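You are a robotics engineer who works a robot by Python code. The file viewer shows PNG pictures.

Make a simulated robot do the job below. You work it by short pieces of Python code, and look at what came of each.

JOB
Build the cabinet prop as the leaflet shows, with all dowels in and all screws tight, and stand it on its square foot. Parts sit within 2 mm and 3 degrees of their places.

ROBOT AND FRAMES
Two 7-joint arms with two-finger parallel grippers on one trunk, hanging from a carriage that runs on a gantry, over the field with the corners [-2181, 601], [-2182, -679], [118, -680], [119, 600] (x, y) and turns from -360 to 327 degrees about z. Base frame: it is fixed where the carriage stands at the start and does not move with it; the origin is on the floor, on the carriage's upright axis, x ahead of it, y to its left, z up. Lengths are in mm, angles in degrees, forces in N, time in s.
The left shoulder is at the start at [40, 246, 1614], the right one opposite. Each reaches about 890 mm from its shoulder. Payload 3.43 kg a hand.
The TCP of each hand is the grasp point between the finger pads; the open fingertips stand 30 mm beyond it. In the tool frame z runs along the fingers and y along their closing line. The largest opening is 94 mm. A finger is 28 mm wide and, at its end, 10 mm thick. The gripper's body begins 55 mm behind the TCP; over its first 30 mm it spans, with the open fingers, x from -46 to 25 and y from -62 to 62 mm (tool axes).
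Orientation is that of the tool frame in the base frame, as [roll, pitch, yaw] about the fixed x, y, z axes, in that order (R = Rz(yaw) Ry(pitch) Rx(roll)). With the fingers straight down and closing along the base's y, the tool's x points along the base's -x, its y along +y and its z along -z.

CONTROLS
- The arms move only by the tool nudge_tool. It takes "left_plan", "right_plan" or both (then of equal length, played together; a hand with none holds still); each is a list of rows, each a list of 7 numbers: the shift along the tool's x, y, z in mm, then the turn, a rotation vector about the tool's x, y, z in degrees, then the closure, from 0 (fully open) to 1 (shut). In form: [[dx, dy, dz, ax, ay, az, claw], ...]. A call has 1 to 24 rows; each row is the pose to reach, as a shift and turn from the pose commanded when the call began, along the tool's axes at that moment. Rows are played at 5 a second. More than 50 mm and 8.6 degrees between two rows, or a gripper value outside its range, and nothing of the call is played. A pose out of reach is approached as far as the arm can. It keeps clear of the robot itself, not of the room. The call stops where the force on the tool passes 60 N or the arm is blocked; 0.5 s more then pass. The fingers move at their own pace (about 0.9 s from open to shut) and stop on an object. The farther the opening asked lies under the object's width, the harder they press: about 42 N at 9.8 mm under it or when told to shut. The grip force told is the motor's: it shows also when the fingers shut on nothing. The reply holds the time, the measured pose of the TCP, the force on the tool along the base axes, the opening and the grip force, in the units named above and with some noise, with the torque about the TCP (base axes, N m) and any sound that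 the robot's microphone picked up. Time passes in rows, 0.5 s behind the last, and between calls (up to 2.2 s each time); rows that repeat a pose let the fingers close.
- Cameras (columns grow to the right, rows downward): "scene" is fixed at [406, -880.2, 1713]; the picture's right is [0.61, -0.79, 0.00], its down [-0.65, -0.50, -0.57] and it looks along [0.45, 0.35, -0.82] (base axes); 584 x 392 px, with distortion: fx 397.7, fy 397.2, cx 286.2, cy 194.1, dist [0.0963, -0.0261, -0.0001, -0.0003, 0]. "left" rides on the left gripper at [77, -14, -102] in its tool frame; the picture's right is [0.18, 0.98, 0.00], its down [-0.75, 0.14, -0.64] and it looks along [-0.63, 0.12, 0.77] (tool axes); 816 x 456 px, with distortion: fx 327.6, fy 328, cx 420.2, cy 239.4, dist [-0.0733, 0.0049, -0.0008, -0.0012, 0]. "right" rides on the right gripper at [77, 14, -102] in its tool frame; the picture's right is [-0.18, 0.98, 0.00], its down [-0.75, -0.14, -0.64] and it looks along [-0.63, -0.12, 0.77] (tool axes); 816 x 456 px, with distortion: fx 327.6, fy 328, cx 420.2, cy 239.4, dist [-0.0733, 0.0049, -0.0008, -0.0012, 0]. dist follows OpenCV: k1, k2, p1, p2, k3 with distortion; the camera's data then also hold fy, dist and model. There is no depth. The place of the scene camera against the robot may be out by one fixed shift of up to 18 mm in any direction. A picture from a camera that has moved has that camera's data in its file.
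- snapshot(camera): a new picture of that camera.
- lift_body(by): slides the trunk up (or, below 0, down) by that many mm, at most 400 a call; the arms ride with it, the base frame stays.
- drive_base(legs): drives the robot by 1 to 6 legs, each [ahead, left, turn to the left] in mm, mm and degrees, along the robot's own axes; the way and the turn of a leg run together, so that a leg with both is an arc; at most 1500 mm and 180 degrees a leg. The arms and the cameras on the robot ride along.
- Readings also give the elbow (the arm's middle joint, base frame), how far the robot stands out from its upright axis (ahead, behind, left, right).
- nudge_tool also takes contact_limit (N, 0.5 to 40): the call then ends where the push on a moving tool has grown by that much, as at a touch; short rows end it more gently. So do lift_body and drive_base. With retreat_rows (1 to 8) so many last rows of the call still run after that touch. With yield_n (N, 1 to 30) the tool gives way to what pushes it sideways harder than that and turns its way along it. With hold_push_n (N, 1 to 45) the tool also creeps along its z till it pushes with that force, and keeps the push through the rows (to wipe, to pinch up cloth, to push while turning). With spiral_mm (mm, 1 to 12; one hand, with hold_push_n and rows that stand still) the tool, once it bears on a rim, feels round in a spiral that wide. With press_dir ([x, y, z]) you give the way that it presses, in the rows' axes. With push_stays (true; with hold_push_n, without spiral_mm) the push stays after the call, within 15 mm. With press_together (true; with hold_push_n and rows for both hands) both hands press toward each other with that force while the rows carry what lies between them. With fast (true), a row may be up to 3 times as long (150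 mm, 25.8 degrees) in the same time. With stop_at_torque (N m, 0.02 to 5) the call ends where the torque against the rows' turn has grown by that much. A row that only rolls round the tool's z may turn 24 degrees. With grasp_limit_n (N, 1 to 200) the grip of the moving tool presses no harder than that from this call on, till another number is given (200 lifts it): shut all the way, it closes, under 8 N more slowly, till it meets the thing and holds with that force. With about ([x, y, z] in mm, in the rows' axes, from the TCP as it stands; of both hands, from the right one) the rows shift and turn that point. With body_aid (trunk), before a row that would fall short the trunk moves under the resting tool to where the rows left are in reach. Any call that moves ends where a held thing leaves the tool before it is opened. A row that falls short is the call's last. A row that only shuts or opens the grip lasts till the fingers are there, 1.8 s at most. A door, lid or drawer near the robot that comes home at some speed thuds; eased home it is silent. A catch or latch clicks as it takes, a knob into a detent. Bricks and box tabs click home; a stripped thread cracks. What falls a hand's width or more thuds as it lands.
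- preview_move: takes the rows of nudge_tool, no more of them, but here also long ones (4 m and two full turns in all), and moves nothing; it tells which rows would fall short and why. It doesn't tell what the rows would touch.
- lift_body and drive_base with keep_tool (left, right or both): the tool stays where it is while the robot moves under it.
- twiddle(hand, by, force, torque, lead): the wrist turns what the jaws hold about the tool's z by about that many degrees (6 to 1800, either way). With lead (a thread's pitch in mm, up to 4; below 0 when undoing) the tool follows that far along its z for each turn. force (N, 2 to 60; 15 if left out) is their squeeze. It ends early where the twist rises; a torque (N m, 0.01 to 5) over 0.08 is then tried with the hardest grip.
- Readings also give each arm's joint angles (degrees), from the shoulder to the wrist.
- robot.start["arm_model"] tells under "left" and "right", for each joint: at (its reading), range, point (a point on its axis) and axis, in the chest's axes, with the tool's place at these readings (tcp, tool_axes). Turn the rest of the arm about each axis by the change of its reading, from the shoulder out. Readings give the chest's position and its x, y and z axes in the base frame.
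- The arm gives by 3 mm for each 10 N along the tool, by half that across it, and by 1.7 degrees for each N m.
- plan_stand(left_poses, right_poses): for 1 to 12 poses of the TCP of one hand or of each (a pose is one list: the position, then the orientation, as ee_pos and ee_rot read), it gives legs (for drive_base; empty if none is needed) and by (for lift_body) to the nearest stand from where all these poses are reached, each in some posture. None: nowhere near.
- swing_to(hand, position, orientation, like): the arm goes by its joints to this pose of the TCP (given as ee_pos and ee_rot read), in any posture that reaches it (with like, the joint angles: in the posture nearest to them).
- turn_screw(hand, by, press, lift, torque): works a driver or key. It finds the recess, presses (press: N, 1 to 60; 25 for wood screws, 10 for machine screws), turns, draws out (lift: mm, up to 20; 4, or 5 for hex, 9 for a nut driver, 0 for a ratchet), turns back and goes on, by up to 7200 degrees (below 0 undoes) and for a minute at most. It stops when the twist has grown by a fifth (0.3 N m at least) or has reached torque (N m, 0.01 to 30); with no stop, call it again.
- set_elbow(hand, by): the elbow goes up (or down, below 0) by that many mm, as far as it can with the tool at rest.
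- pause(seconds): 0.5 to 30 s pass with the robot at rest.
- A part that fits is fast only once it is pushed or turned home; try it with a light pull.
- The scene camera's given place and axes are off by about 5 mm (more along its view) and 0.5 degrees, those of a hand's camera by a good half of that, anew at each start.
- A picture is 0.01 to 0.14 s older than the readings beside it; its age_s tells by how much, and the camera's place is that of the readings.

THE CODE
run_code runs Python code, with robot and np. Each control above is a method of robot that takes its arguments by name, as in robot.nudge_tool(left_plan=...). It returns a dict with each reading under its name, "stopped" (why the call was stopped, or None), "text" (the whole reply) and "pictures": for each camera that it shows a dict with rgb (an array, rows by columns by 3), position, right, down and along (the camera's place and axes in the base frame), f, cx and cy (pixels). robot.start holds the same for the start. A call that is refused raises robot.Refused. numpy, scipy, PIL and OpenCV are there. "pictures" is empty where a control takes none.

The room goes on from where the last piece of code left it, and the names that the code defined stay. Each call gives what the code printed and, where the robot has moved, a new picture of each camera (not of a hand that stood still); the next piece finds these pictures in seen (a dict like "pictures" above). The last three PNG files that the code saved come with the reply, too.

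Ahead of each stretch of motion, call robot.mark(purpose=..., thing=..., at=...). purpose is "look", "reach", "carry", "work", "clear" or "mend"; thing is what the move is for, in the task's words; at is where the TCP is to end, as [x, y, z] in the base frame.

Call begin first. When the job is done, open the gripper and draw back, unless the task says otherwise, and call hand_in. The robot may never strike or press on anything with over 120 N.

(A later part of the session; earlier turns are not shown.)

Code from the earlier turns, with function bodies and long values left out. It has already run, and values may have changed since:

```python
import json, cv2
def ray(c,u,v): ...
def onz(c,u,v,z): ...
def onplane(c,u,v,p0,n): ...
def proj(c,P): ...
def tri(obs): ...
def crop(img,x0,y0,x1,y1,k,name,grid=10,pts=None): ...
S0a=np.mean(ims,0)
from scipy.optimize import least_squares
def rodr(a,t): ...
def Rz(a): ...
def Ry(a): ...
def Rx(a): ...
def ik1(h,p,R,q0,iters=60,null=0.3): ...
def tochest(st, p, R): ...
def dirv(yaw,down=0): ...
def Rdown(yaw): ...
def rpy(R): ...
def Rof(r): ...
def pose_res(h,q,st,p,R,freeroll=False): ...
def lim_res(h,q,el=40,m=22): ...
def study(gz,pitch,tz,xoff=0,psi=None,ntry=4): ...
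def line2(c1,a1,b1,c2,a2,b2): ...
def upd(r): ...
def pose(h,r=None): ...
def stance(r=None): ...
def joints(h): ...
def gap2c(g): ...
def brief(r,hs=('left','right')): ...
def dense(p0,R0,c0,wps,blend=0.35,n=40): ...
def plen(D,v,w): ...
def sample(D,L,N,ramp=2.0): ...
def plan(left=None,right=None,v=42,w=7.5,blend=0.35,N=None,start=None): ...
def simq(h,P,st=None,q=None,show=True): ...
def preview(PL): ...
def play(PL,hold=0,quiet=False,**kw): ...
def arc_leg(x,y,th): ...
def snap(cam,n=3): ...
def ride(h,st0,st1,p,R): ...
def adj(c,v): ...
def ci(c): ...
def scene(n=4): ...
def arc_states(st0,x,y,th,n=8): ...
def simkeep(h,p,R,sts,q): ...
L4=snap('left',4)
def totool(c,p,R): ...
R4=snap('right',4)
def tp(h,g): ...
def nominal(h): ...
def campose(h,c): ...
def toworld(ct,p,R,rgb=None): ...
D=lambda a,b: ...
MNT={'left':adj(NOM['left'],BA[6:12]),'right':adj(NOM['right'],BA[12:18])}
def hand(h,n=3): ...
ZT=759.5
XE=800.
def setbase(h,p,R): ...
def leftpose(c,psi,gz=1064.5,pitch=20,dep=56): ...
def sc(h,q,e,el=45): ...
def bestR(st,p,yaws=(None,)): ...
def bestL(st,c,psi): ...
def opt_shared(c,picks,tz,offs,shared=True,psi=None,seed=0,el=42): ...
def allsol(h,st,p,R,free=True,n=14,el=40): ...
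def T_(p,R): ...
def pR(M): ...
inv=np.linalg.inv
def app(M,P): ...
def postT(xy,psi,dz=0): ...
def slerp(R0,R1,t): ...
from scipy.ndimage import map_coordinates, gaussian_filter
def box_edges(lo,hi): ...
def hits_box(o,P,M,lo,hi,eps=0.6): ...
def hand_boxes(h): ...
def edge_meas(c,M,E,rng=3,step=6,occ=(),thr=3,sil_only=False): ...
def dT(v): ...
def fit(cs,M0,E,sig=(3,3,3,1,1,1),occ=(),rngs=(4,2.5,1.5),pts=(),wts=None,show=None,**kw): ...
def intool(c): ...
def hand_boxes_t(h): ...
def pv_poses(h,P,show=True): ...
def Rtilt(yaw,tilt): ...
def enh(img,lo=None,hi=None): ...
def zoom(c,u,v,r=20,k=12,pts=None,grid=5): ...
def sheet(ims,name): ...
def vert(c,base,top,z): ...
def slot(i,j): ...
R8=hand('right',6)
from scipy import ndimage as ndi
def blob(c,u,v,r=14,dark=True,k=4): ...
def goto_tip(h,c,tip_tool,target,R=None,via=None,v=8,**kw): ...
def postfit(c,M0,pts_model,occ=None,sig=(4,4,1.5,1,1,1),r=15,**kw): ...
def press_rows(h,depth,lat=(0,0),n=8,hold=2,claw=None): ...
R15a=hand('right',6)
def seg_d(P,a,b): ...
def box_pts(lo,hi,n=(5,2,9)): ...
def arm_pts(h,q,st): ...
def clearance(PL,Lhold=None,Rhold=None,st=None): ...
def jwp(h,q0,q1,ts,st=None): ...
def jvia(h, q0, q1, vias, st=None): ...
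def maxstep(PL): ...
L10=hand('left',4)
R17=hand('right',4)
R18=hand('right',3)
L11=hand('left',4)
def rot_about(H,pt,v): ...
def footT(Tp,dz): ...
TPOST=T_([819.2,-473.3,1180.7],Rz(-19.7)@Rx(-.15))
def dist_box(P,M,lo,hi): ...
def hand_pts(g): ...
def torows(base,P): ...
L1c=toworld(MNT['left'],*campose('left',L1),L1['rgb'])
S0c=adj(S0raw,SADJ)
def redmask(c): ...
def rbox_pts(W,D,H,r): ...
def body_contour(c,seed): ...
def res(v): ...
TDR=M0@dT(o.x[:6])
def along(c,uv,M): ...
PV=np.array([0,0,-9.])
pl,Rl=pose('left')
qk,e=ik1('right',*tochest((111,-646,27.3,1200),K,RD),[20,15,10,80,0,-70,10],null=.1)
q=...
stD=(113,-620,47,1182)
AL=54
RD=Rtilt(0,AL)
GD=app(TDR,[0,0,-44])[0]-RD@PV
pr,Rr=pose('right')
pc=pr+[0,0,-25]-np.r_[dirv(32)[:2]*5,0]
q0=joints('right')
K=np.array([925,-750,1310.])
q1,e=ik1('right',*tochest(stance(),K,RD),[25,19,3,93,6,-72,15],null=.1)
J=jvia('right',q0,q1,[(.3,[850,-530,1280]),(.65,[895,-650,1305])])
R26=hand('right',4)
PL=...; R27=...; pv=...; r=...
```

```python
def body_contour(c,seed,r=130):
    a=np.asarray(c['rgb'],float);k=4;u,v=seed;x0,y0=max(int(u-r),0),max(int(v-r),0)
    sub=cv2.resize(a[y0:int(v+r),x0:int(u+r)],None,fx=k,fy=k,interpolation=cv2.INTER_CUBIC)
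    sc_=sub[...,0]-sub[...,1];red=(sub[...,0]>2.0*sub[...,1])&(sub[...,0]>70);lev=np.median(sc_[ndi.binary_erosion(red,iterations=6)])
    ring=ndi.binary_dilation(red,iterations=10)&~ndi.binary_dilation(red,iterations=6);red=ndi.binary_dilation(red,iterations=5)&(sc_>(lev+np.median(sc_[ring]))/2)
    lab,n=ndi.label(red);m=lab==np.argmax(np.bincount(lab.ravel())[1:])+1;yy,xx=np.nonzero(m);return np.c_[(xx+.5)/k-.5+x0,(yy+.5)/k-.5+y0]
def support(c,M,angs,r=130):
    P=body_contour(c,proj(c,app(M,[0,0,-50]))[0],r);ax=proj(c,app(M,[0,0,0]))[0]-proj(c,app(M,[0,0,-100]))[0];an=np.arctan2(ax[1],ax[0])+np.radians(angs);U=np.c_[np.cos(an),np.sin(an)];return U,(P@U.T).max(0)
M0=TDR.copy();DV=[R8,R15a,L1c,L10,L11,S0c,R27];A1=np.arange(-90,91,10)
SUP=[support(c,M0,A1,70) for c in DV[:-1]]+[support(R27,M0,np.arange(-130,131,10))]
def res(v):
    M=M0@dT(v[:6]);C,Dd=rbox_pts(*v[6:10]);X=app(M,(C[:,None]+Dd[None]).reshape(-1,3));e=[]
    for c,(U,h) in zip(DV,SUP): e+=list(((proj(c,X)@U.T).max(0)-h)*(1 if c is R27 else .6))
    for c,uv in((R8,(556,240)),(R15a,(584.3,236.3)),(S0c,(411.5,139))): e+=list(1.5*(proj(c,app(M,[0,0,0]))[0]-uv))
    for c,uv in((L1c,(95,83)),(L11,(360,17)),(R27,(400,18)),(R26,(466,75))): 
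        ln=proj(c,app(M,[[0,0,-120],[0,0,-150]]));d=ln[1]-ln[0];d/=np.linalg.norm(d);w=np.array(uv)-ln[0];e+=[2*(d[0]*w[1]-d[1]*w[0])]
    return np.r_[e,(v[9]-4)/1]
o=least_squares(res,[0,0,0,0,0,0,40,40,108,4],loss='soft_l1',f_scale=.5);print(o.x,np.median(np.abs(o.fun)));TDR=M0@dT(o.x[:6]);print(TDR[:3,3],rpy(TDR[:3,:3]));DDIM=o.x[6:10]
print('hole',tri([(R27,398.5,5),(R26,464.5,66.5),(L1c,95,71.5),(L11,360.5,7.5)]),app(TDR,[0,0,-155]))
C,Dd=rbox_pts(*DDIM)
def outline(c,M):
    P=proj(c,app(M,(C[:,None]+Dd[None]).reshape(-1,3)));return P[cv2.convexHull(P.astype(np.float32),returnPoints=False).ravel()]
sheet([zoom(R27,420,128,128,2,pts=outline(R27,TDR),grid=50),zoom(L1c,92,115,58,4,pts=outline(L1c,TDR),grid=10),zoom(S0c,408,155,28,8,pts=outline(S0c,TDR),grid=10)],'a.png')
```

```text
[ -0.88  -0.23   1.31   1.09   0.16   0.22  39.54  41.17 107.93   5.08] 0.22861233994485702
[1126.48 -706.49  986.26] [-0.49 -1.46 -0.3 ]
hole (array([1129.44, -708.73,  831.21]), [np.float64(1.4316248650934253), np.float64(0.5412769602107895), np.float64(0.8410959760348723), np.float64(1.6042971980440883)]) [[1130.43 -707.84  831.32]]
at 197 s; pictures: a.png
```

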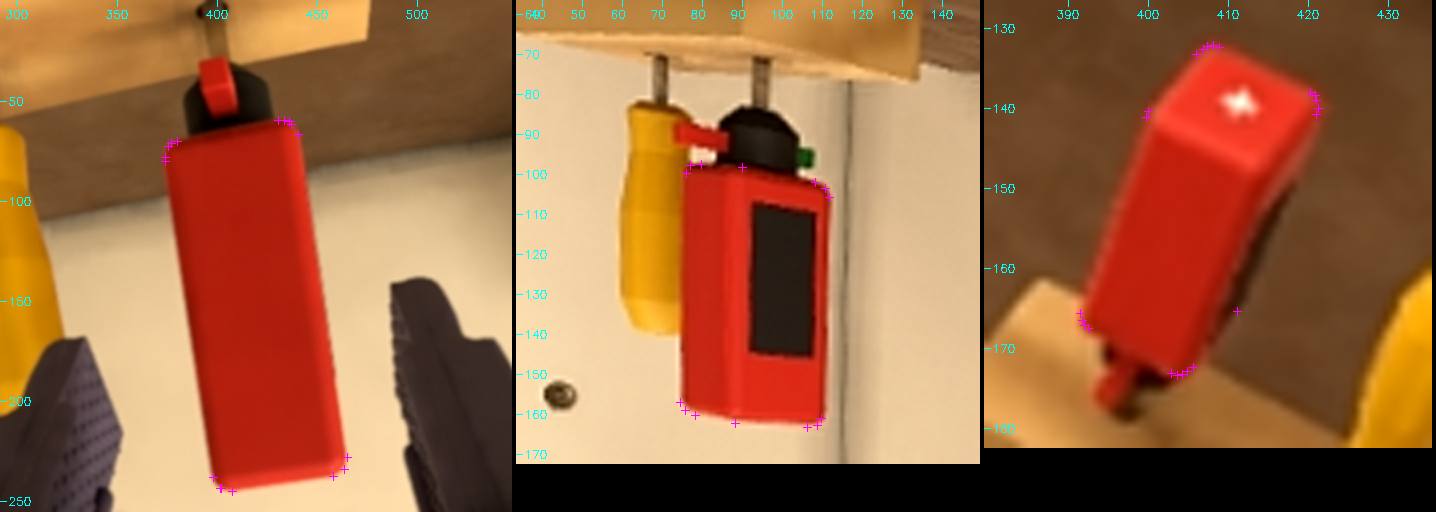

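```python
RD=Rtilt(-0.3,AL);GD=app(TDR,[0,0,-44])[0]-RD@PV;print(GD)
robot.mark(purpose='reach',thing='electric driver',at=list(GD))
setbase('right',R27['tp'],R27['tR'])
PL=plan(right=[(GD,RD,gap2c(62))],v=18);pv=preview(PL)
if 'every row' in pv['text']:
    PL['right']+=[(GD,RD,1.0)];r=play(PL,hold=1);R28=hand('right',4)
```

```text
[1134.89 -706.91  936.99]
preview: every row is in reach
t 200.8 stopped: None | stance [ 113.  -620.8   47.3 1182.6]
  right [1134.4, -707.8, 936.6] [179.8, 54.2, 179.6] F [1.0, -0.7, -0.1] T [-0.07, -0.07, -0.02] gap 46.0 grip 41.6 q [48.5, 34.3, 25.5, 42.0, 5.3, -44.6, 0.3]
  >> right joints allow a turn about the tool's z of: [320.0, -310.0]
  >> stops so far: 1, the hardest at 80 N
at 201 s; pictures: scene, right
```

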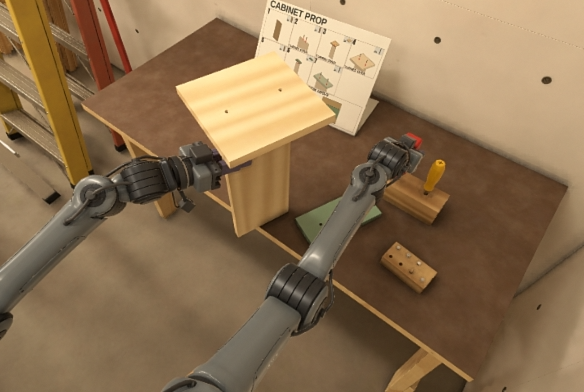

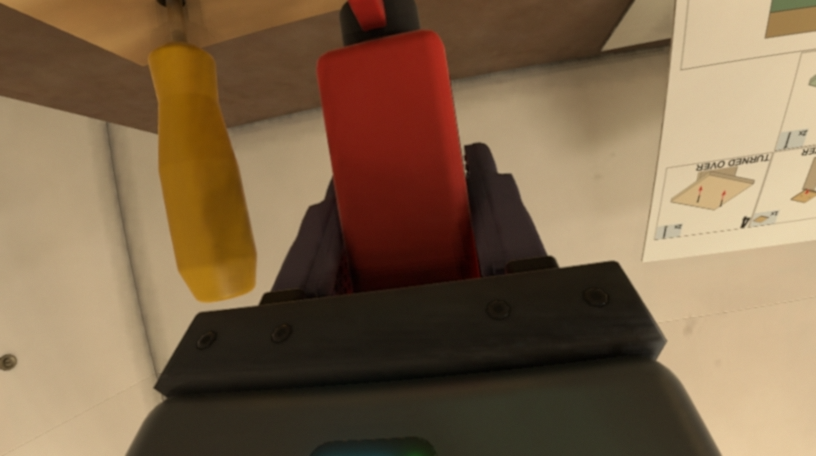

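```python
HD0=inv(T_(R28['tp'],R28['tR']))@TDR;GD0=T_(R28['tp'],R28['tR']);print(HD0)
robot.mark(purpose='carry',thing='electric driver',at=[950,-800,890])
p,R=pose('right');r=play(plan(right=[(p+TDR[:3,2]*84,R)],v=14),hold=1)
R29=hand('right',4);S=scene(6);TD=T_(R29['tp'],R29['tR'])@HD0
pp=proj(S,app(TD,[[0,0,-135],[0,0,-180],[0,0,-200],[0,0,-220]]));print(pp)
L13=hand('left',4);pl_=proj(L13,app(TD,[[0,0,-135],[0,0,-180],[0,0,-200],[0,0,-220]]));print(pl_)
sheet([zoom(S,*pp[1],24,12,pts=pp)],'a.png')
```

```text
[[ -0.61   0.01  -0.8  -35.62]
 [ -0.     1.     0.01   0.87]
 [  0.8    0.01  -0.61 -35.53]
 [  0.     0.     0.     1.  ]]
t 202.9 stopped: None | stance [ 112.8 -620.6   47.3 1182.6]
  right [1132.3, -707.7, 1019.8] [179.4, 54.1, 179.4] F [0.3, 0.1, -3.1] T [0.01, 0.0, 0.01] gap 46.0 grip 41.7 q [52.4, 35.9, 22.8, 48.9, 6.4, -55.2, -0.7]
  >> right joints allow a turn about the tool's z of: [330.0, -310.0]
  >> stops so far: 1, the hardest at 80 N
[[406.13 152.45]
 [402.05 163.38]
 [400.33 167.99]
 [398.67 172.46]]
[[347.38  -8.44]
 [351.36 -46.2 ]
 [353.27 -63.49]
 [355.25 -81.07]]
at 203 s; pictures: scene, right, a.png
```

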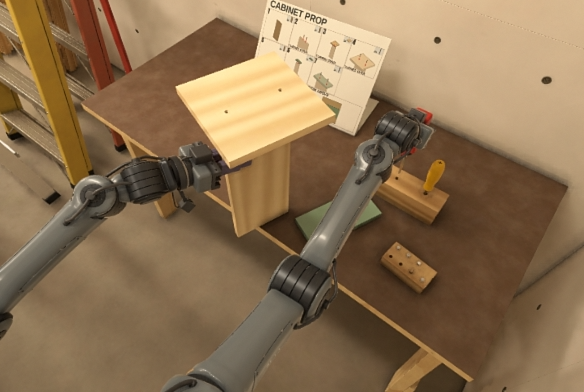

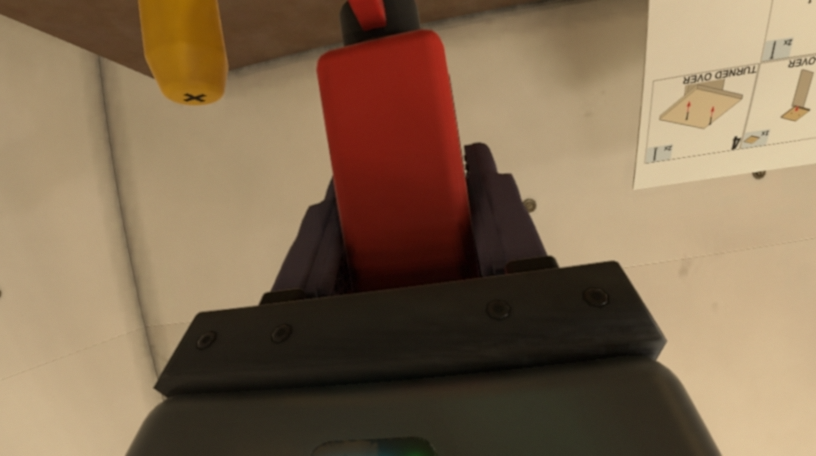

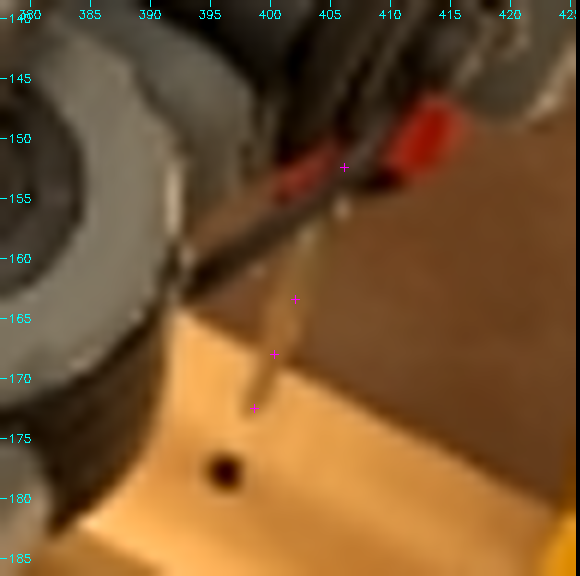

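```python
DLEN=223.
def drv_pose(pv,incl,HD=HD0,yaw=0):
    Rdv=Rz(yaw)@Ry(-incl);R=Rdv@HD[:3,:3].T;return np.array(pv,float)-R@PV,R
print(app(HD0,[0,0,-44]))
W=[drv_pose([1030,-715,1030],5),drv_pose([950,-760,962],26),drv_pose([927,-775,916],35)]
PL=plan(right=W,v=26,w=5);simq('right',PL['right']);pv=preview(PL)
print(np.array([app(T_(p,R)@HD0,[0,0,-DLEN])[0] for p,R,c in PL['right']]).round())
if 'every row' in pv['text']:
    r=play(PL);p,R=pose('right');r=play(plan(right=[(p-[0,0,20],R)],v=2),contact_limit=3)
    R30=hand('right',3);print(app(T_(R30['tp'],R30['tR'])@HD0,[0,0,-DLEN]))
```

```text
[[-0.61  0.44 -8.89]]
right rows 12 err 0.0 min margins [ 70.  28.  97.  42.  77.  50. 170.] end q [  4.   5.  50. 100.  -3. -19.   2.]
preview: every row is in reach
[[1124. -708.  847.]
 [1107. -710.  848.]
 [1084. -712.  849.]
 [1063. -714.  850.]
 [1048. -720.  844.]
 [1041. -729.  833.]
 [1037. -739.  822.]
 [1033. -749.  811.]
 [1030. -759.  800.]
 [1030. -767.  785.]
 [1030. -773.  774.]
 [1030. -775.  770.]]
t 205.6 stopped: None | stance [ 112.8 -620.6   47.3 1182.6]
  right [935.8, -774.0, 918.4] [168.7, 87.5, 169.1] F [-0.3, -0.4, -3.7] T [-0.04, 0.0, -0.04] gap 46.0 grip 41.9 q [3.8, 5.8, 48.9, 100.1, -2.7, -19.3, 2.2]
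  >> right joints allow a turn about the tool's z of: [260.0, -250.0]
  >> stops so far: 1, the hardest at 80 N
t 208.1 stopped: stopped in row 10 (right hand): the force on the tool changed by as much as was asked; the commanded pose now lies on the row's line, as far along as the tool got | stance [ 112.9 -620.6   47.3 1182.6]
  right [936.0, -774.0, 905.1] [176.2, 88.0, 176.7] F [-0.2, -1.0, 0.0] T [-0.01, -0.14, -0.01] gap 46.0 grip 41.4 q [3.4, 5.7, 48.9, 98.3, -2.6, -16.6, 1.9]
  >> right joints allow a turn about the tool's z of: [250.0, -240.0]
  >> stops so far: 1, the hardest at 80 N
  >> stopped in row 10 (right hand): the force on the tool changed by as much as was asked; the commanded pose now lies on the row's line, as far along as the tool got
[[1031.15 -774.58  759.95]]
at 208 s; pictures: scene, right
```

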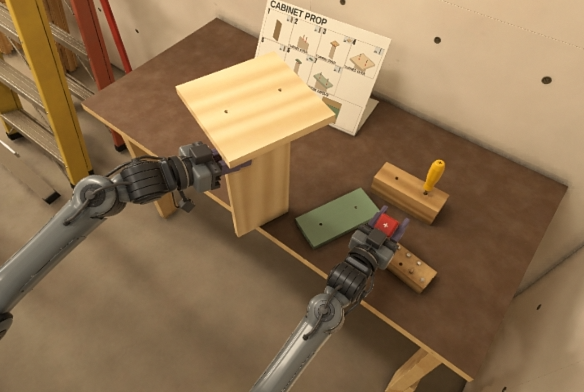

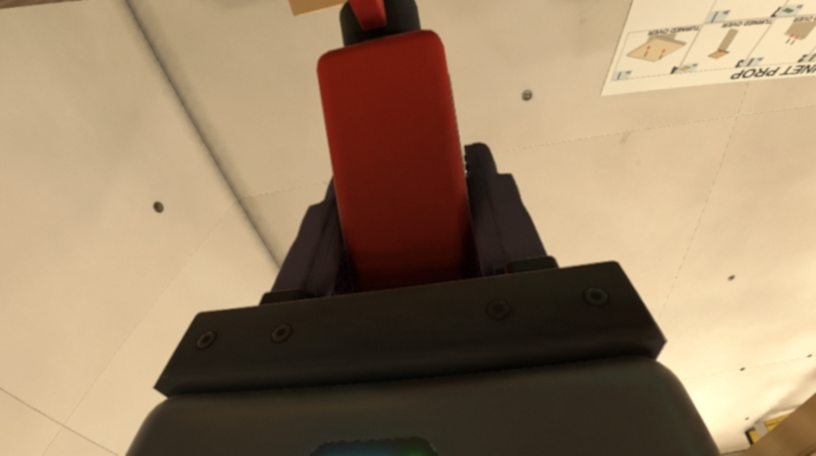

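```python
robot.mark(purpose='work',thing='electric driver',at=[932,-774,897])
setbase('right',R30['tp'],R30['tR']);p,R=pose('right');pv0=p+R@PV;ax=R[:,1]*np.sign(R[1,1])
def pivot_poses(p,R,ang,n,dz=-1.5):
    pv0=p+R@PV;ax=R[:,1]*np.sign(R[1,1]);out=[]
    for t in np.linspace(0,1,n+1)[1:]:
        s_=.5*t+.5*t*t*(3-2*t);Rn=rodr(ax,np.radians(ang*s_))@R;out.append((pv0+[0,0,dz*min(1,3*t)]-Rn@PV,Rn,1.0))
    return out
PL={'right':pivot_poses(p,R,51.5,14)};simq('right',PL['right']);pv=preview(PL)
if 'every row' in pv['text']:
    r=play(PL,hold=2);R31=hand('right',6);S=scene()
    c=intool(R31);pp=proj(c,[[0,0,168],[0,0,82],[20,-20,55],[20,20,55]]);print(pp)
    sheet([zoom(R31,415,110,70,5,pts=pp,grid=10)],'a.png')
```

```text
right rows 14 err 0.0 min margins [ 69.  29.  98.  41.  74.  31. 167.] end q [ 18.  18.  49.  95. -10. -84.   5.]
preview: every row is in reach
t 211.4 stopped: None | stance [ 116.4 -622.1   47.3 1183.3]
  right [936.5, -779.2, 917.2] [-178.1, 41.2, -178.7] F [1.5, -6.0, 29.5] T [-1.14, -1.76, -0.32] gap 46.3 grip 40.6 q [16.1, 18.8, 47.1, 98.5, -8.1, -81.8, 5.2]
  >> right joints allow a turn about the tool's z of: [350.0, -290.0]
  >> stops so far: 1, the hardest at 80 N
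[[416.77  92.63]
 [415.84 135.71]
 [367.38 126.47]
 [448.63 111.41]]
at 213 s; pictures: scene, right, a.png
```

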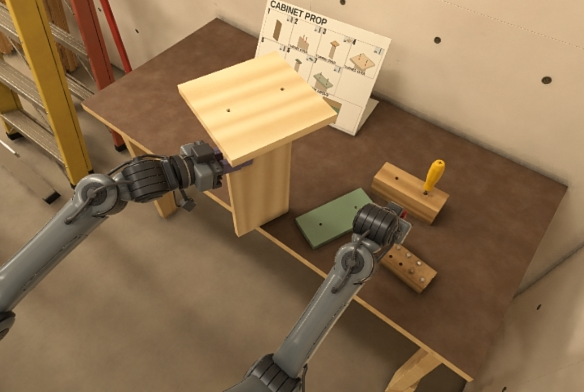

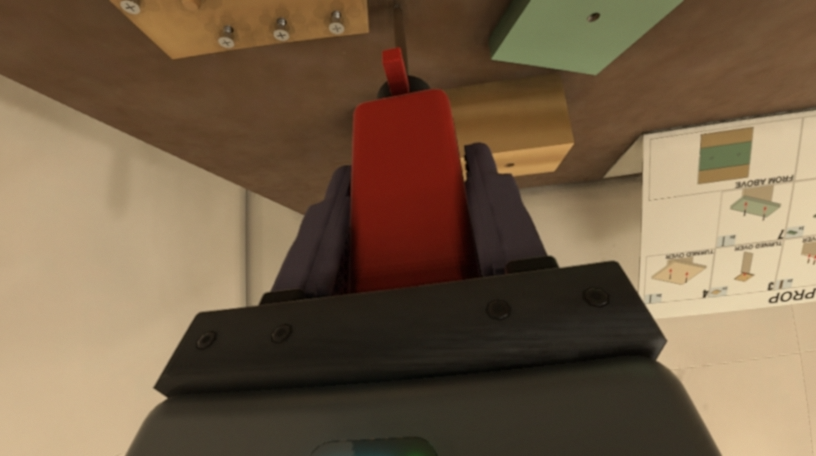

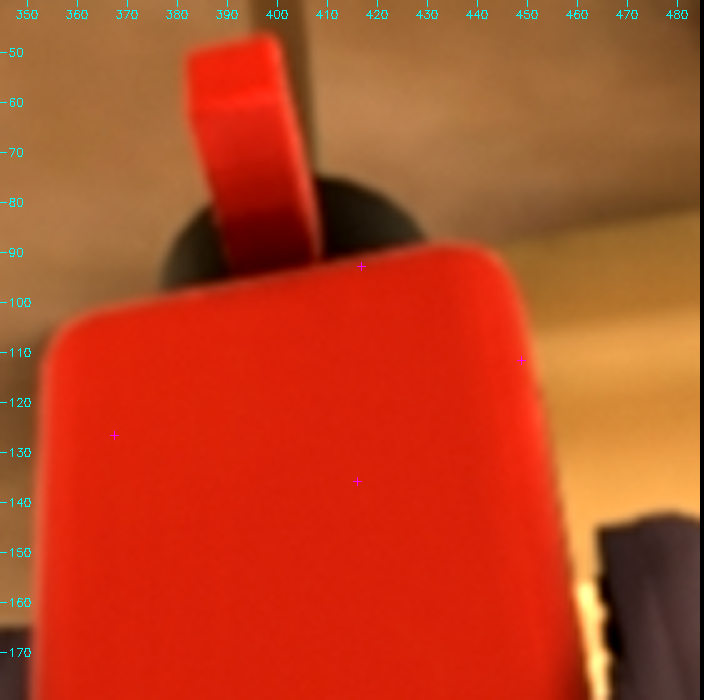

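```python
def drv_contour(c):
    a=np.asarray(c['rgb'],float);k=3;x0,y0,x1,y1=300,0,520,290
    sub=cv2.resize(a[y0:y1,x0:x1],None,fx=k,fy=k,interpolation=cv2.INTER_CUBIC);sc_=(sub[...,0]-2.0*sub[...,1]);red=(sc_>0)&(sub[...,0]>45)
    red=ndi.binary_opening(red,structure=np.ones((3,3)),iterations=2);big=ndi.binary_opening(red,structure=np.ones((3*26,3*26)));big=ndi.binary_dilation(big,iterations=3*7)&red
    cs,_=cv2.findContours(big.astype(np.uint8),cv2.RETR_EXTERNAL,cv2.CHAIN_APPROX_NONE);P=max(cs,key=len)[:,0].astype(float);return (P+.5)/k-.5+[x0,y0]
def HDof(v): return T_(PV,np.eye(3))@T_([v[0],v[1],0],Ry(v[3])@Rx(v[4]))@T_([0,0,v[2]-44],np.diag([-1.,1,-1]))
def fit_drv(c,v0,show=None,ymax=270,extra=None):
    ct=intool(c);P=drv_contour(c);P=P[(P[:,1]<ymax)&(P[:,1]>2)][::6]
    def res(v):
        O=outline(ct,HDof(v)).astype(np.float32);e=np.array([cv2.pointPolygonTest(O.reshape(-1,1,2),(float(a),float(b)),True) for a,b in P])
        return np.r_[e*.3,v[1]/.3,v[4]/.3,extra(v) if extra else []]
    o=least_squares(res,v0,loss='soft_l1',f_scale=.2,diff_step=None,x_scale=1,jac='3-point');o=least_squares(lambda x:res(x-100),o.x+100,loss='soft_l1',f_scale=.2,diff_step=1e-3);v=o.x-100
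    H=HDof(v);print('drv',v.round(2),'med',np.median(np.abs(o.fun[:len(P)]/.3)).round(2),'top',H[:3,3],'tip',app(H,[0,0,-DLEN])[0],'top corners z',app(H,[[-18.5,0,-1.5],[18.5,0,-1.5]])[:,2])
    if show: sheet([zoom(c,410,150,140,2,pts=outline(ct,H),grid=50)],show)
    return v,H
print(HDof([0,0,0,52.7,0]))
v,H=fit_drv(R29,[0,0,0,52.7,0.]);v,H=fit_drv(R31,[0,0,0,20,0.],'a.png');print(app(T_(R31['tp'],R31['tR'])@H,[0,0,-DLEN]))
```

```text
[[ -0.61   0.    -0.8  -35.  ]
 [  0.     1.     0.     0.  ]
 [  0.8    0.    -0.61 -35.66]
 [  0.     0.     0.     1.  ]]
drv [-16.54  -0.61  15.32  64.83  -0.23] med 1.95 top [-42.5   -0.73 -21.2 ] tip [159.32   0.17  73.65] top corners z [-37.31  -3.82]
drv [-14.74  -2.09   3.87  34.57  -2.3 ] med 1.88 top [-37.49  -3.7  -42.02] tip [ 88.94   5.25 141.46] top corners z [-51.28 -30.28]
[[ 963.13 -778.61  752.31]]
at 213 s; pictures: a.png
```

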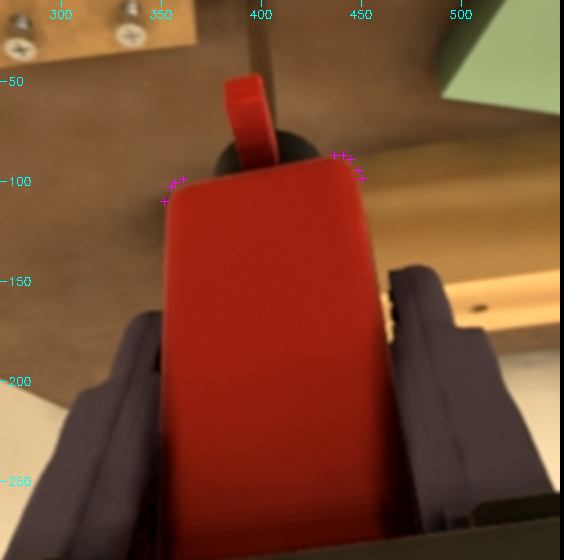

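```python
sheet([zoom(R27,405,40,38,7,grid=10),zoom(R29,380,55,55,5,grid=10),zoom(R31,400,45,45,6,grid=10)],'a.png')
```

```text
at 213 s; pictures: a.png
```

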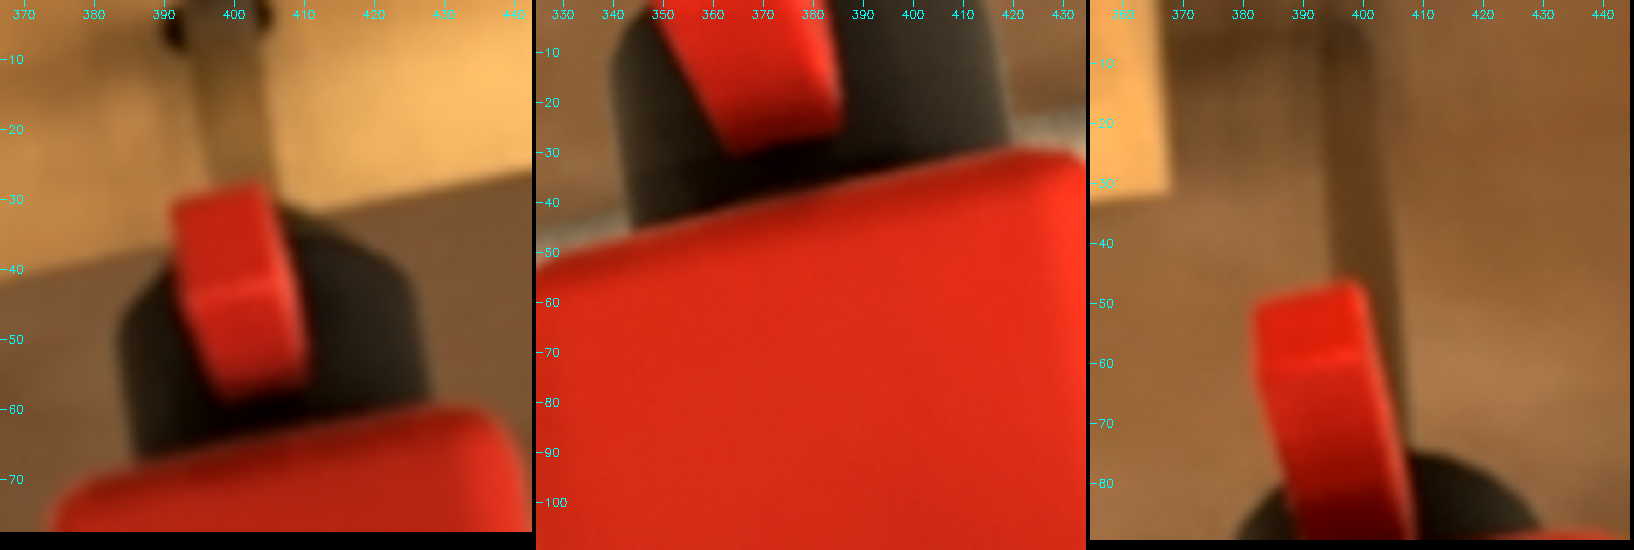

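```python
tipw=onz(R31,396.5,3,760.5);Th=T_(R31['tp'],R31['tR']);print(tipw,app(inv(Th),tipw))
# bar end in the driver's frame, from the picture in the rack
Ti=inv(TDR)
for xb in(-29,-33,-36):
    a=[app(Ti,onplane(R27,*uv,app(TDR,[xb,0,0])[0],TDR[:3,0]))[0] for uv in[(391,30.5),(404,27.3),(406.3,40.5),(393,43.7)]];print(xb,np.round(a,1).tolist())
print(tri([(R27,398.6,35.5),(L1c,73.3,89.5),(R26,471,92)]),app(Ti,tri([(R27,398.6,35.5),(L1c,73.3,89.5)])[0]))
BAR=app(Ti,tri([(R27,398.6,35.5),(L1c,73.3,89.5)])[0])[0]
ct=intool(R31)
def res(v):
    H=HDof([v[0],v[1],v[2],v[3],v[4]]);O=outline(ct,H).astype(np.float32).reshape(-1,1,2)
    e=[cv2.pointPolygonTest(O,p,True) for p in[(375.,99.),(400.,94.),(425.,89.3),(353.,130.),(452.5,120.),(461.,170.),(352.,160.)]]
    return np.r_[e,proj(ct,app(H,BAR))[0]-[391.5,54.2],(proj(ct,app(H,[0,0,-DLEN]))[0]-[396.5,3])/2,(app(Th@H,[0,0,-DLEN])[0,2]-760)/1.]
o=least_squares(lambda x:res(x-100),np.array([0,0,-3,23,0.])+100,diff_step=1e-3);v=o.x-100;H=HDof(v);print(v,o.fun.round(1));print('top',H[:3,3],'corners',app(H,[[-18.5,0,-1.5],[18.5,0,-1.5]]),'tip',app(H,[0,0,-DLEN]))
```

```text
[ 991.11 -784.9   760.5 ] [[ 62.57  -1.25 153.81]]
-29 [[-29.0, -4.0, -122.3], [-29.0, 3.6, -122.5], [-29.0, 3.7, -114.7], [-29.0, -4.0, -114.5]]
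-33 [[-33.0, -3.6, -119.9], [-33.0, 3.8, -120.1], [-33.0, 4.0, -112.4], [-33.0, -3.6, -112.2]]
-36 [[-36.0, -3.3, -118.0], [-36.0, 4.0, -118.2], [-36.0, 4.2, -110.7], [-36.0, -3.3, -110.5]]
(array([1098.02, -708.21,  868.41]), [np.float64(0.9081328842940865), np.float64(0.6479503713064696), np.float64(0.9776183372458429)]) [[ -32.04    0.01 -117.19]]
[-4.94  0.01 -0.22 21.7   0.26] [-1.3 -1.3 -1.1 -0.5 -0.2 -0.1 -0.5 -1.5 -3.5  0.7  1.  -1.1]
top [-21.29   0.21 -50.08] corners [[ -3.54   0.21 -55.53]
 [-37.92   0.21 -41.85]] tip [[ 61.16  -0.8  157.11]]
at 213 s; pictures: none, as the robot has not moved
```

```python
HD1=H.copy()
def tip_pose(tip,incl,HD,yaw=0):
    R=Rz(yaw)@Ry(-incl)@HD[:3,:3].T;return np.array(tip,float)-R@app(HD,[0,0,-DLEN])[0],R
pc,Rc_cmd=PL['right'][-1][:2];setbase('right',pc,Rc_cmd)
robot.mark(purpose='mend',thing='electric driver',at=[850,-765,860])
W=[tip_pose([991,-780,772],21,HD1),tip_pose([995,-770,774],40,HD1),tip_pose([995,-765,768],55,HD1)]
PL=plan(right=W,v=16,w=5);simq('right',PL['right']);pv=preview(PL)
print(np.array([app(T_(p,R)@HD1,[0,0,-DLEN])[0] for p,R,c in PL['right']]).round().tolist(),app(T_(*W[-1]),[77,14,-102]))
if 'every row' in pv['text']:
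    r=play(PL);p,R=pose('right');r=play(plan(right=[(p-[0,0,18],R)],v=2),contact_limit=1.5)
    R32=hand('right',6);print(app(T_(R32['tp'],R32['tR'])@HD1,[0,0,-DLEN]))
```

```text
right rows 11 err 0.0 min margins [ 54.  24.  96.  30.  75.  31. 164.] end q [-12.   2.  41. 112.   6. -29.   8.]
preview: every row is in reach
[[979.0, -775.0, 739.0], [984.0, -777.0, 752.0], [990.0, -779.0, 767.0], [993.0, -777.0, 771.0], [994.0, -775.0, 771.0], [995.0, -772.0, 772.0], [996.0, -770.0, 772.0], [996.0, -768.0, 771.0], [996.0, -767.0, 769.0], [995.0, -765.0, 768.0], [995.0, -765.0, 768.0]] [[ 739.14 -751.27  812.24]]
t 216.2 stopped: None | stance [ 113.1 -620.9   47.3 1182.8]
  right [856.1, -763.7, 864.5] [179.7, 76.2, -180.0] F [1.2, 0.0, -2.8] T [0.01, 0.05, 0.0] gap 46.0 grip 39.8 q [-5.3, -3.5, 47.1, 111.8, -0.9, -29.2, 1.9]
  >> right joints allow a turn about the tool's z of: [60.0, -250.0]
  >> stops so far: 1, the hardest at 80 N
t 218.0 stopped: stopped in row 7 (right hand): the force on the tool changed by as much as was asked; the commanded pose now lies on the row's line, as far along as the tool got | stance [ 113.1 -620.9   47.3 1182.8]
  right [856.4, -764.2, 857.3] [179.6, 76.4, 180.0] F [-0.4, -0.1, -1.1] T [0.02, 0.0, 0.01] gap 46.0 grip 39.8 q [-5.5, -3.7, 47.1, 110.8, -0.8, -27.9, 1.9]
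  >> right joints allow a turn about the tool's z of: [60.0, -240.0]
  >> stops so far: 1, the hardest at 80 N
  >> stopped in row 7 (right hand): the force on the tool changed by as much as was asked; the commanded pose now lies on the row's line, as far along as the tool got
[[ 994.86 -764.67  761.38]]
at 218 s; pictures: scene, right, left
```

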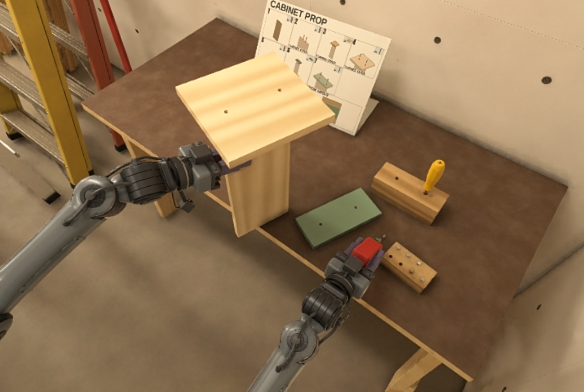

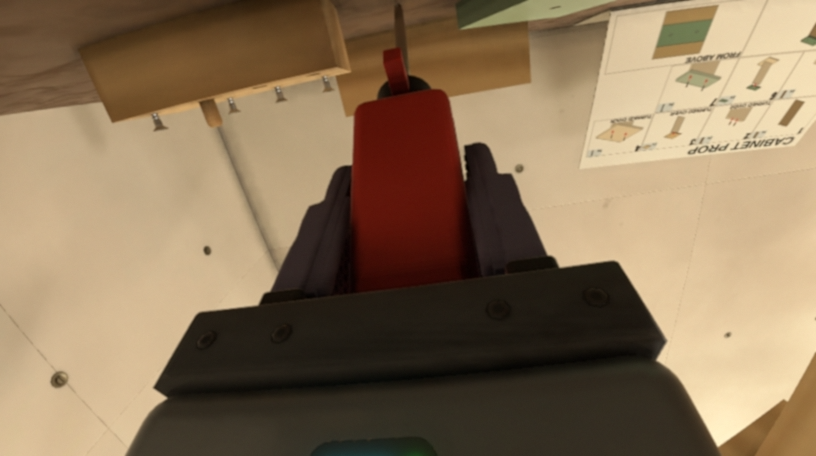

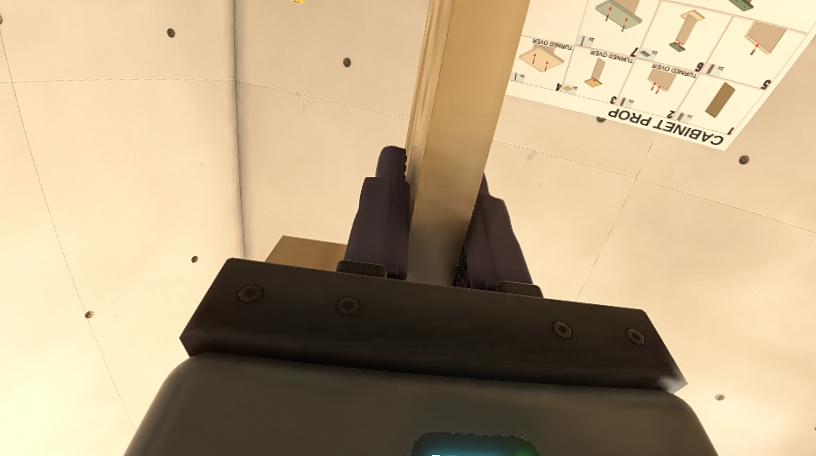

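```python
def pivot_poses2(p,R,ang,n,pv=np.array([0,0,-12.]),dz=-1.0):
    pv0=p+R@pv;ax=R[:,1]*np.sign(R[1,1]);out=[]
    for t in np.linspace(0,1,n+1)[1:]:
        s_=.5*t+.5*t*t*(3-2*t);Rn=rodr(ax,np.radians(ang*s_))@R;out.append((pv0+[0,0,dz*min(1,3*t)]-Rn@pv,Rn,1.0))
    return out
robot.mark(purpose='work',thing='electric driver',at=[855,-764,853])
p,R=pose('right');P=[(p,R,1.0)]*2+pivot_poses2(p,R,11,7)
r=play({'right':P},hold=1,grasp_limit_n=10);PCMD=P[-1][:2]
R33=hand('right',6)
sheet([zoom(R32,405,60,58,5,grid=10),zoom(R33,405,75,58,5,grid=10)],'a.png')
```

```text
t 220.1 stopped: None | stance [ 113.5 -620.9   47.3 1182.9]
  right [854.5, -765.3, 855.5] [179.1, 65.9, 179.3] F [-0.3, 0.1, 0.2] T [-0.02, -0.35, 0.03] gap 46.5 grip 9.9 q [-3.6, -1.5, 47.3, 112.9, -1.6, -43.4, 2.8]
  >> right joints allow a turn about the tool's z of: [60.0, -260.0]
  >> stops so far: 1, the hardest at 80 N
at 220 s; pictures: scene, right, a.png
```

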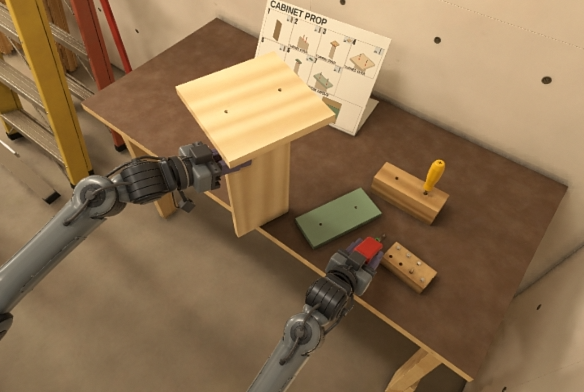

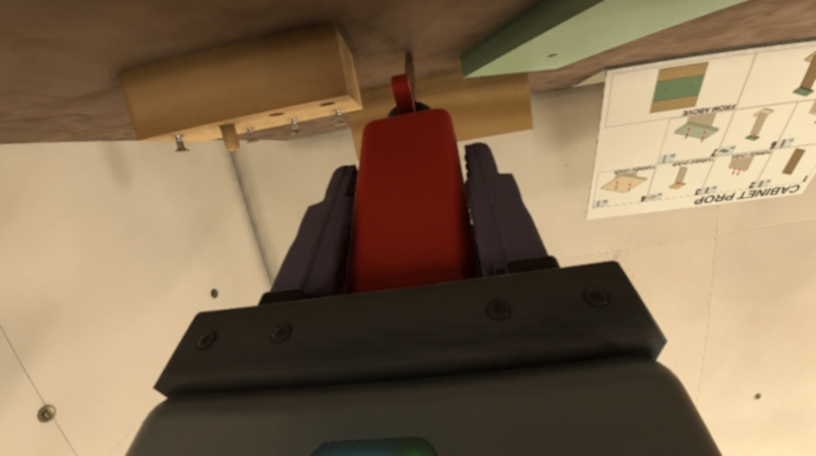

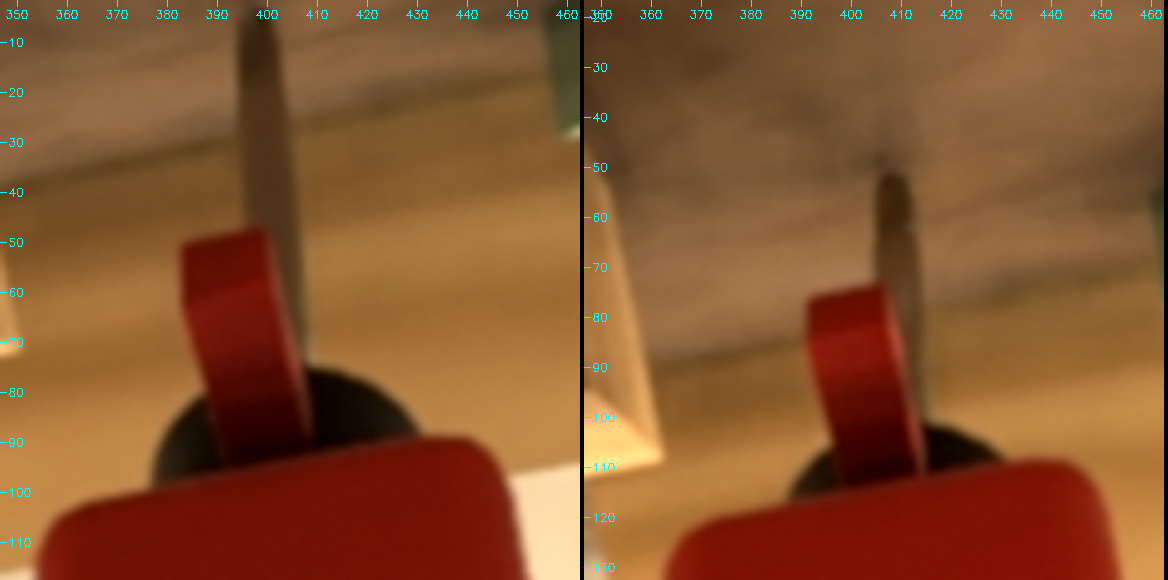

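```python
def red_edge(c,p0,p1):
    # subpixel crossing from inside (p0) to outside (p1) of the red body
    a=np.asarray(c['rgb'],float);t=np.linspace(0,1,81);P=np.array(p0,float)+t[:,None]*(np.array(p1,float)-p0)
    g=map_coordinates(a[...,0]-1.5*a[...,1],[P[:,1],P[:,0]],order=1);d=g[:-4]-g[4:];i=d.argmax();j=slice(max(i-6,0),i+7);w=np.clip(d[j]-.5*d[i],0,None);return (P[2:-2][j]*w[:,None]).sum(0)/w.sum()
def body_meas(c,H,rows=None):
    ct=intool(c);out=[]
    for y in(-14,-10,10,14):
        p=proj(ct,app(H,[-19,y,-106.5]))[0];out.append(red_edge(c,p+[1,7],p-[1,7]))
    for z in(-98,-92,-86):
        for sy in(-1,1):
            p=proj(ct,app(H,[-17,sy*20.5,z]))[0];out.append(red_edge(c,p-[sy*7,0],p+[sy*7,0]))
    return out
def sil_res(ct,H,pts,dim=None):
    Cc,Dd_=rbox_pts(*(DDIM if dim is None else dim));P=proj(ct,app(H,(Cc[:,None]+Dd_[None]).reshape(-1,3)));from scipy.spatial import ConvexHull
    E=ConvexHull(P).equations;return (np.array(pts)@E[:,:2].T+E[:,2]).max(1)
VW=[dict(c=R29,v=[0,0,0,52.7,0],bar=None,tip=None,tab=R30),dict(c=R32,v=list(v),bar=(391.5,54.3),tip=(397,2),tab=R32),dict(c=R33,v=[-5,0,0,11.5,0],bar=(399.8,79.3),tip=(408.3,51.5),tab=R33)]
for w in VW: w['pts']=body_meas(w['c'],HDof(w['v']));print(np.round(sil_res(intool(w['c']),HDof(w['v']),w['pts']),1))
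def res(x):
    dim=x[15:19];bar=[x[19],0,x[20]];e=[]
    for i,w in enumerate(VW):
        vv=x[5*i:5*i+5];H=HDof(vv);ct=intool(w['c']);e+=list(sil_res(ct,H,w['pts'],dim))
        if w['bar']: e+=list(2*(proj(ct,app(H,bar))[0]-w['bar']))+list(1.5*(proj(ct,app(H,[0,0,-DLEN+.5]))[0]-w['tip']))
        e+=[(app(T_(w['tab']['tp'],w['tab']['tR'])@H,[0,0,-DLEN])[0,2]-760.5)/1.,vv[1]/.3,vv[4]/.3]
    e+=list((x[:4]-[-.4,0,.2,52.7])/[1,9,1,.7])+list((dim-DDIM)/[.7,.7,.7,.7])+[(x[19]-BAR[0])/1.5,(x[20]-BAR[2])/1]
    e+=list(2*(proj(R27,app(TDR,bar))[0]-[398.6,35.5]))
    return np.array(e)
o=least_squares(res,np.r_[np.concatenate([w['v'] for w in VW]),DDIM,BAR[0],BAR[2]],loss='soft_l1');print(o.x[:15].reshape(3,5),o.x[15:],o.cost);print(np.sqrt(np.diag(inv(o.jac.T@o.jac)))[10:15])
DDIM2=o.x[15:19];BAR2=np.array([o.x[19],0,o.x[20]]);vcur=o.x[10:15];H=HDof(vcur);print('corners',app(H,[[-18.5,0,-1.5],[18.5,0,-1.5]]),'tip',app(H,[0,0,-DLEN]))
```

```text
[-0.2 -0.1  0.6  0.6  4.1 -1.4  3.9 -1.   3.9  0. ]
[ 0.4  0.5  0.4  0.5  0.3  0.3  0.1  0.4 -0.1  0.7]
[-1.5 -1.7 -1.8 -1.6 -0.6 -0.8 -0.6 -0.2 -0.7 -0.4]
[[-0.17 -0.3  -0.24 52.7   0.36]
 [-7.71  0.    2.26 22.96  0.24]
 [-8.9  -0.14  3.33 12.37  0.1 ]] [  39.98   41.72  107.87    4.12  -30.52 -117.61] 6.054515013569155
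[1.21 0.25 1.83 0.34 0.17]
corners [[  0.78  -0.07 -51.22]
 [-35.36  -0.07 -43.3 ]] tip [[ 30.15  -0.47 169.1 ]]
at 220 s; pictures: none, as the robot has not moved
```

```python
L4c=toworld(MNT['left'],*campose('left',L4),L4['rgb'])
sheet([crop(R17['rgb'],420,0,600,140,3,None,20),crop(R18['rgb'],400,0,620,140,3,None,20),crop(S0a,370,320,490,392,4,None,20)],'a.png')
print('right leg foot',onz(toworld(MNT['right'],*campose('right',R4)),385,177,0))
```

```text
right leg foot [  869.41 -1037.13     0.  ]
at 220 s; pictures: a.png
```

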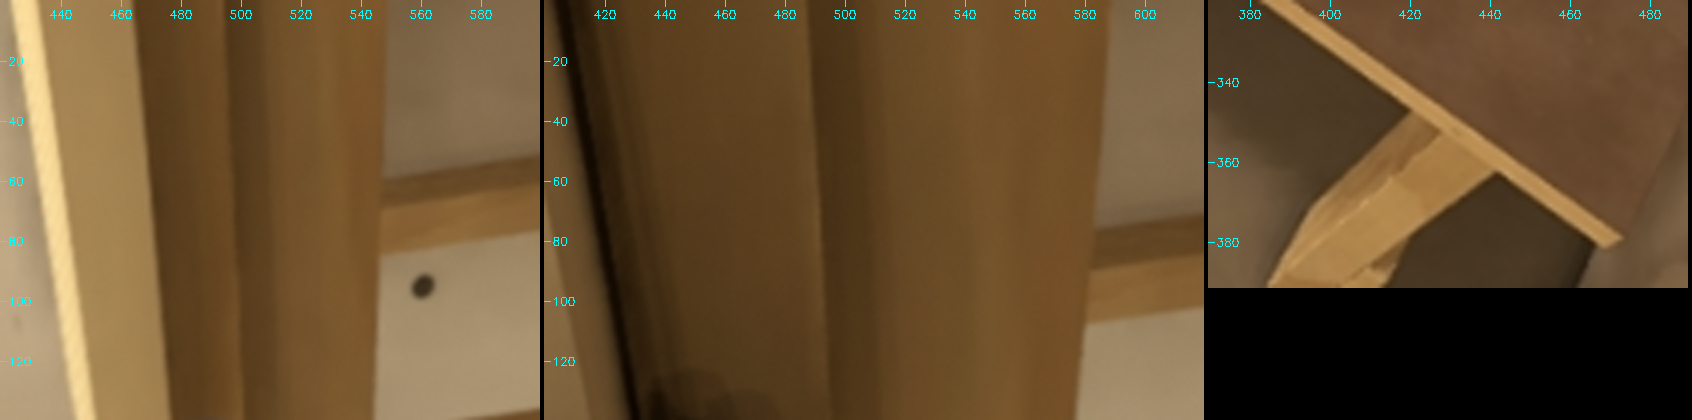

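```python
def line_xz(obs):
    A=[];b=[]
    for c,uv in obs:
        oo,d=ray(c,*uv);n=np.array([d[2],-d[0]]);n/=np.linalg.norm(n);A.append(n);b.append(n@oo[[0,2]])
    return np.linalg.lstsq(np.array(A),np.array(b),rcond=None)[0]
print('slab bottom edge',line_xz([(R17,(496.5,40)),(R17,(500,120)),(R18,(490,40)),(R18,(494,120))]))
print('rail bottom edge',line_xz([(R17,(547.5,40)),(R17,(545,120)),(R18,(585.5,40)),(R18,(578.5,120))]))
# hand upright before the table's edge, table top at tool z=-28
RV=Rdown(0);YE=-800;zE=ZT-28
Hc=HDof(vcur);xface=(app(Hc,[[20,0,-4],[20,0,-60]]));print(xface)
pE=np.array([XE-52,YE,zE]);p,R=pose('right')
PL=plan(right=[(p+[-10,0,22],R),([760,-785,865],Rtilt(0,38)),([742,YE,800],Rtilt(0,10)),(pE,RV)],v=22,w=6.5);simq('right',PL['right']);pv=preview(PL)
DRVP=np.vstack([box_pts([-20,-20,-108],[20,20,0],(2,2,6)),[[0,0,-135],[0,0,-180],[0,0,-DLEN],[-31,0,-117],[26,0,-117]]])
TAB=(np.eye(4),[XE,-1090,ZT-22],[1455,305,ZT])
print([round(dist_box(app(T_(pp,RR),np.vstack([app(Hc,DRVP),hand_pts(46)])),*TAB)) for pp,RR,cc in PL['right']])
```

```text
slab bottom edge [791.22 732.19]
rail bottom edge [846.28 674.68]
[[-36.29  -0.08 -40.54]
 [-24.3   -0.18  14.16]]
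right rows 15 err 0.0 min margins [ 56.  15.  76.  18.  40.   7. 148.] end q [   7.    4.   58.   99.  -15. -107.    4.]
preview: every row is in reach
[5, 15, 2, 0, 6, 0, 0, 17, 12, 17, 28, 31, 26, 20, 19]
at 220 s; pictures: scene
```

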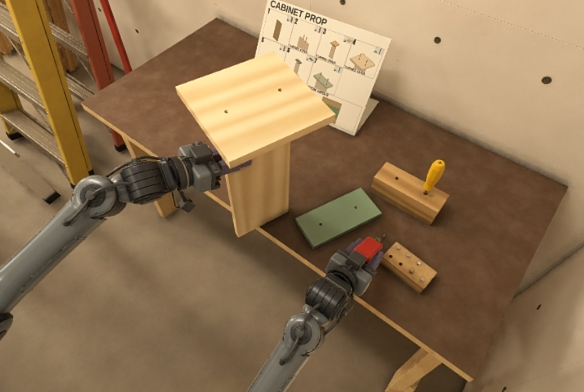

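```python
YE=-790;pE=np.array([XE-52,YE,zE]);tE=app(T_(pE,RV)@Hc,[0,0,-DLEN])[0]
W=[tip_pose([985,-765,795],53.5,Hc),tip_pose([860,-768,795],42,Hc),tip_pose([735,-780,770],18,Hc),tip_pose([tE[0]-4,YE,tE[2]+70],-6,Hc),(pE,RV)]
setbase('right',*PCMD)
PL=plan(right=W,v=26,w=6.5);simq('right',PL['right']);pv=preview(PL);maxstep(PL)
DRVP=np.vstack([box_pts([-20,-20,-108],[20,20,0],(2,2,12)),[[0,0,z] for z in np.linspace(-135,-DLEN,10)],[[-31,0,-117],[26,0,-117]]]);TAB=(np.eye(4),[XE-6,-1090,ZT-27],[1455,305,ZT])
cl=[round(dist_box(app(T_(pp,RR),np.vstack([app(Hc,DRVP),hand_pts(46)])),*TAB)) for pp,RR,cc in PL['right']];print(cl)
if 'every row' in pv['text'] and min(cl[1:])>8:
    robot.mark(purpose='work',thing='electric driver',at=[XE-20,YE,zE])
    PL['right']=[(*PCMD,1.0)]+PL['right'];r=play(PL,grasp_limit_n=20)
    p,R=pose('right');r=play(plan(right=[(p+[24,0,0],R)],v=2),contact_limit=4)
    R34=hand('right',6)
```

```text
right rows 19 err 0.0 min margins [ 50.   2.  61.   1.  32.   3. 144.] end q [   6.    4.   54.   99.   -7. -106.    0.]
preview: right hand would fall short: row 10, 11, 12, 13, 14, 15, 16, 17, 18, 19 (row 10: the arm would meet the robot's body; short by 11.0 mm and 6.0 degrees; another posture of the arm reaches the last pose; with body_aid the robot looks for a place from which the rows are in reach)
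{'right': (np.float64(25.4), np.float64(6.3), 19)}
[4, 23, 34, 35, 35, 34, 29, 21, 26, 47, 63, 71, 59, 47, 43, 38, 26, 16, 13]
at 220 s; pictures: scene
```

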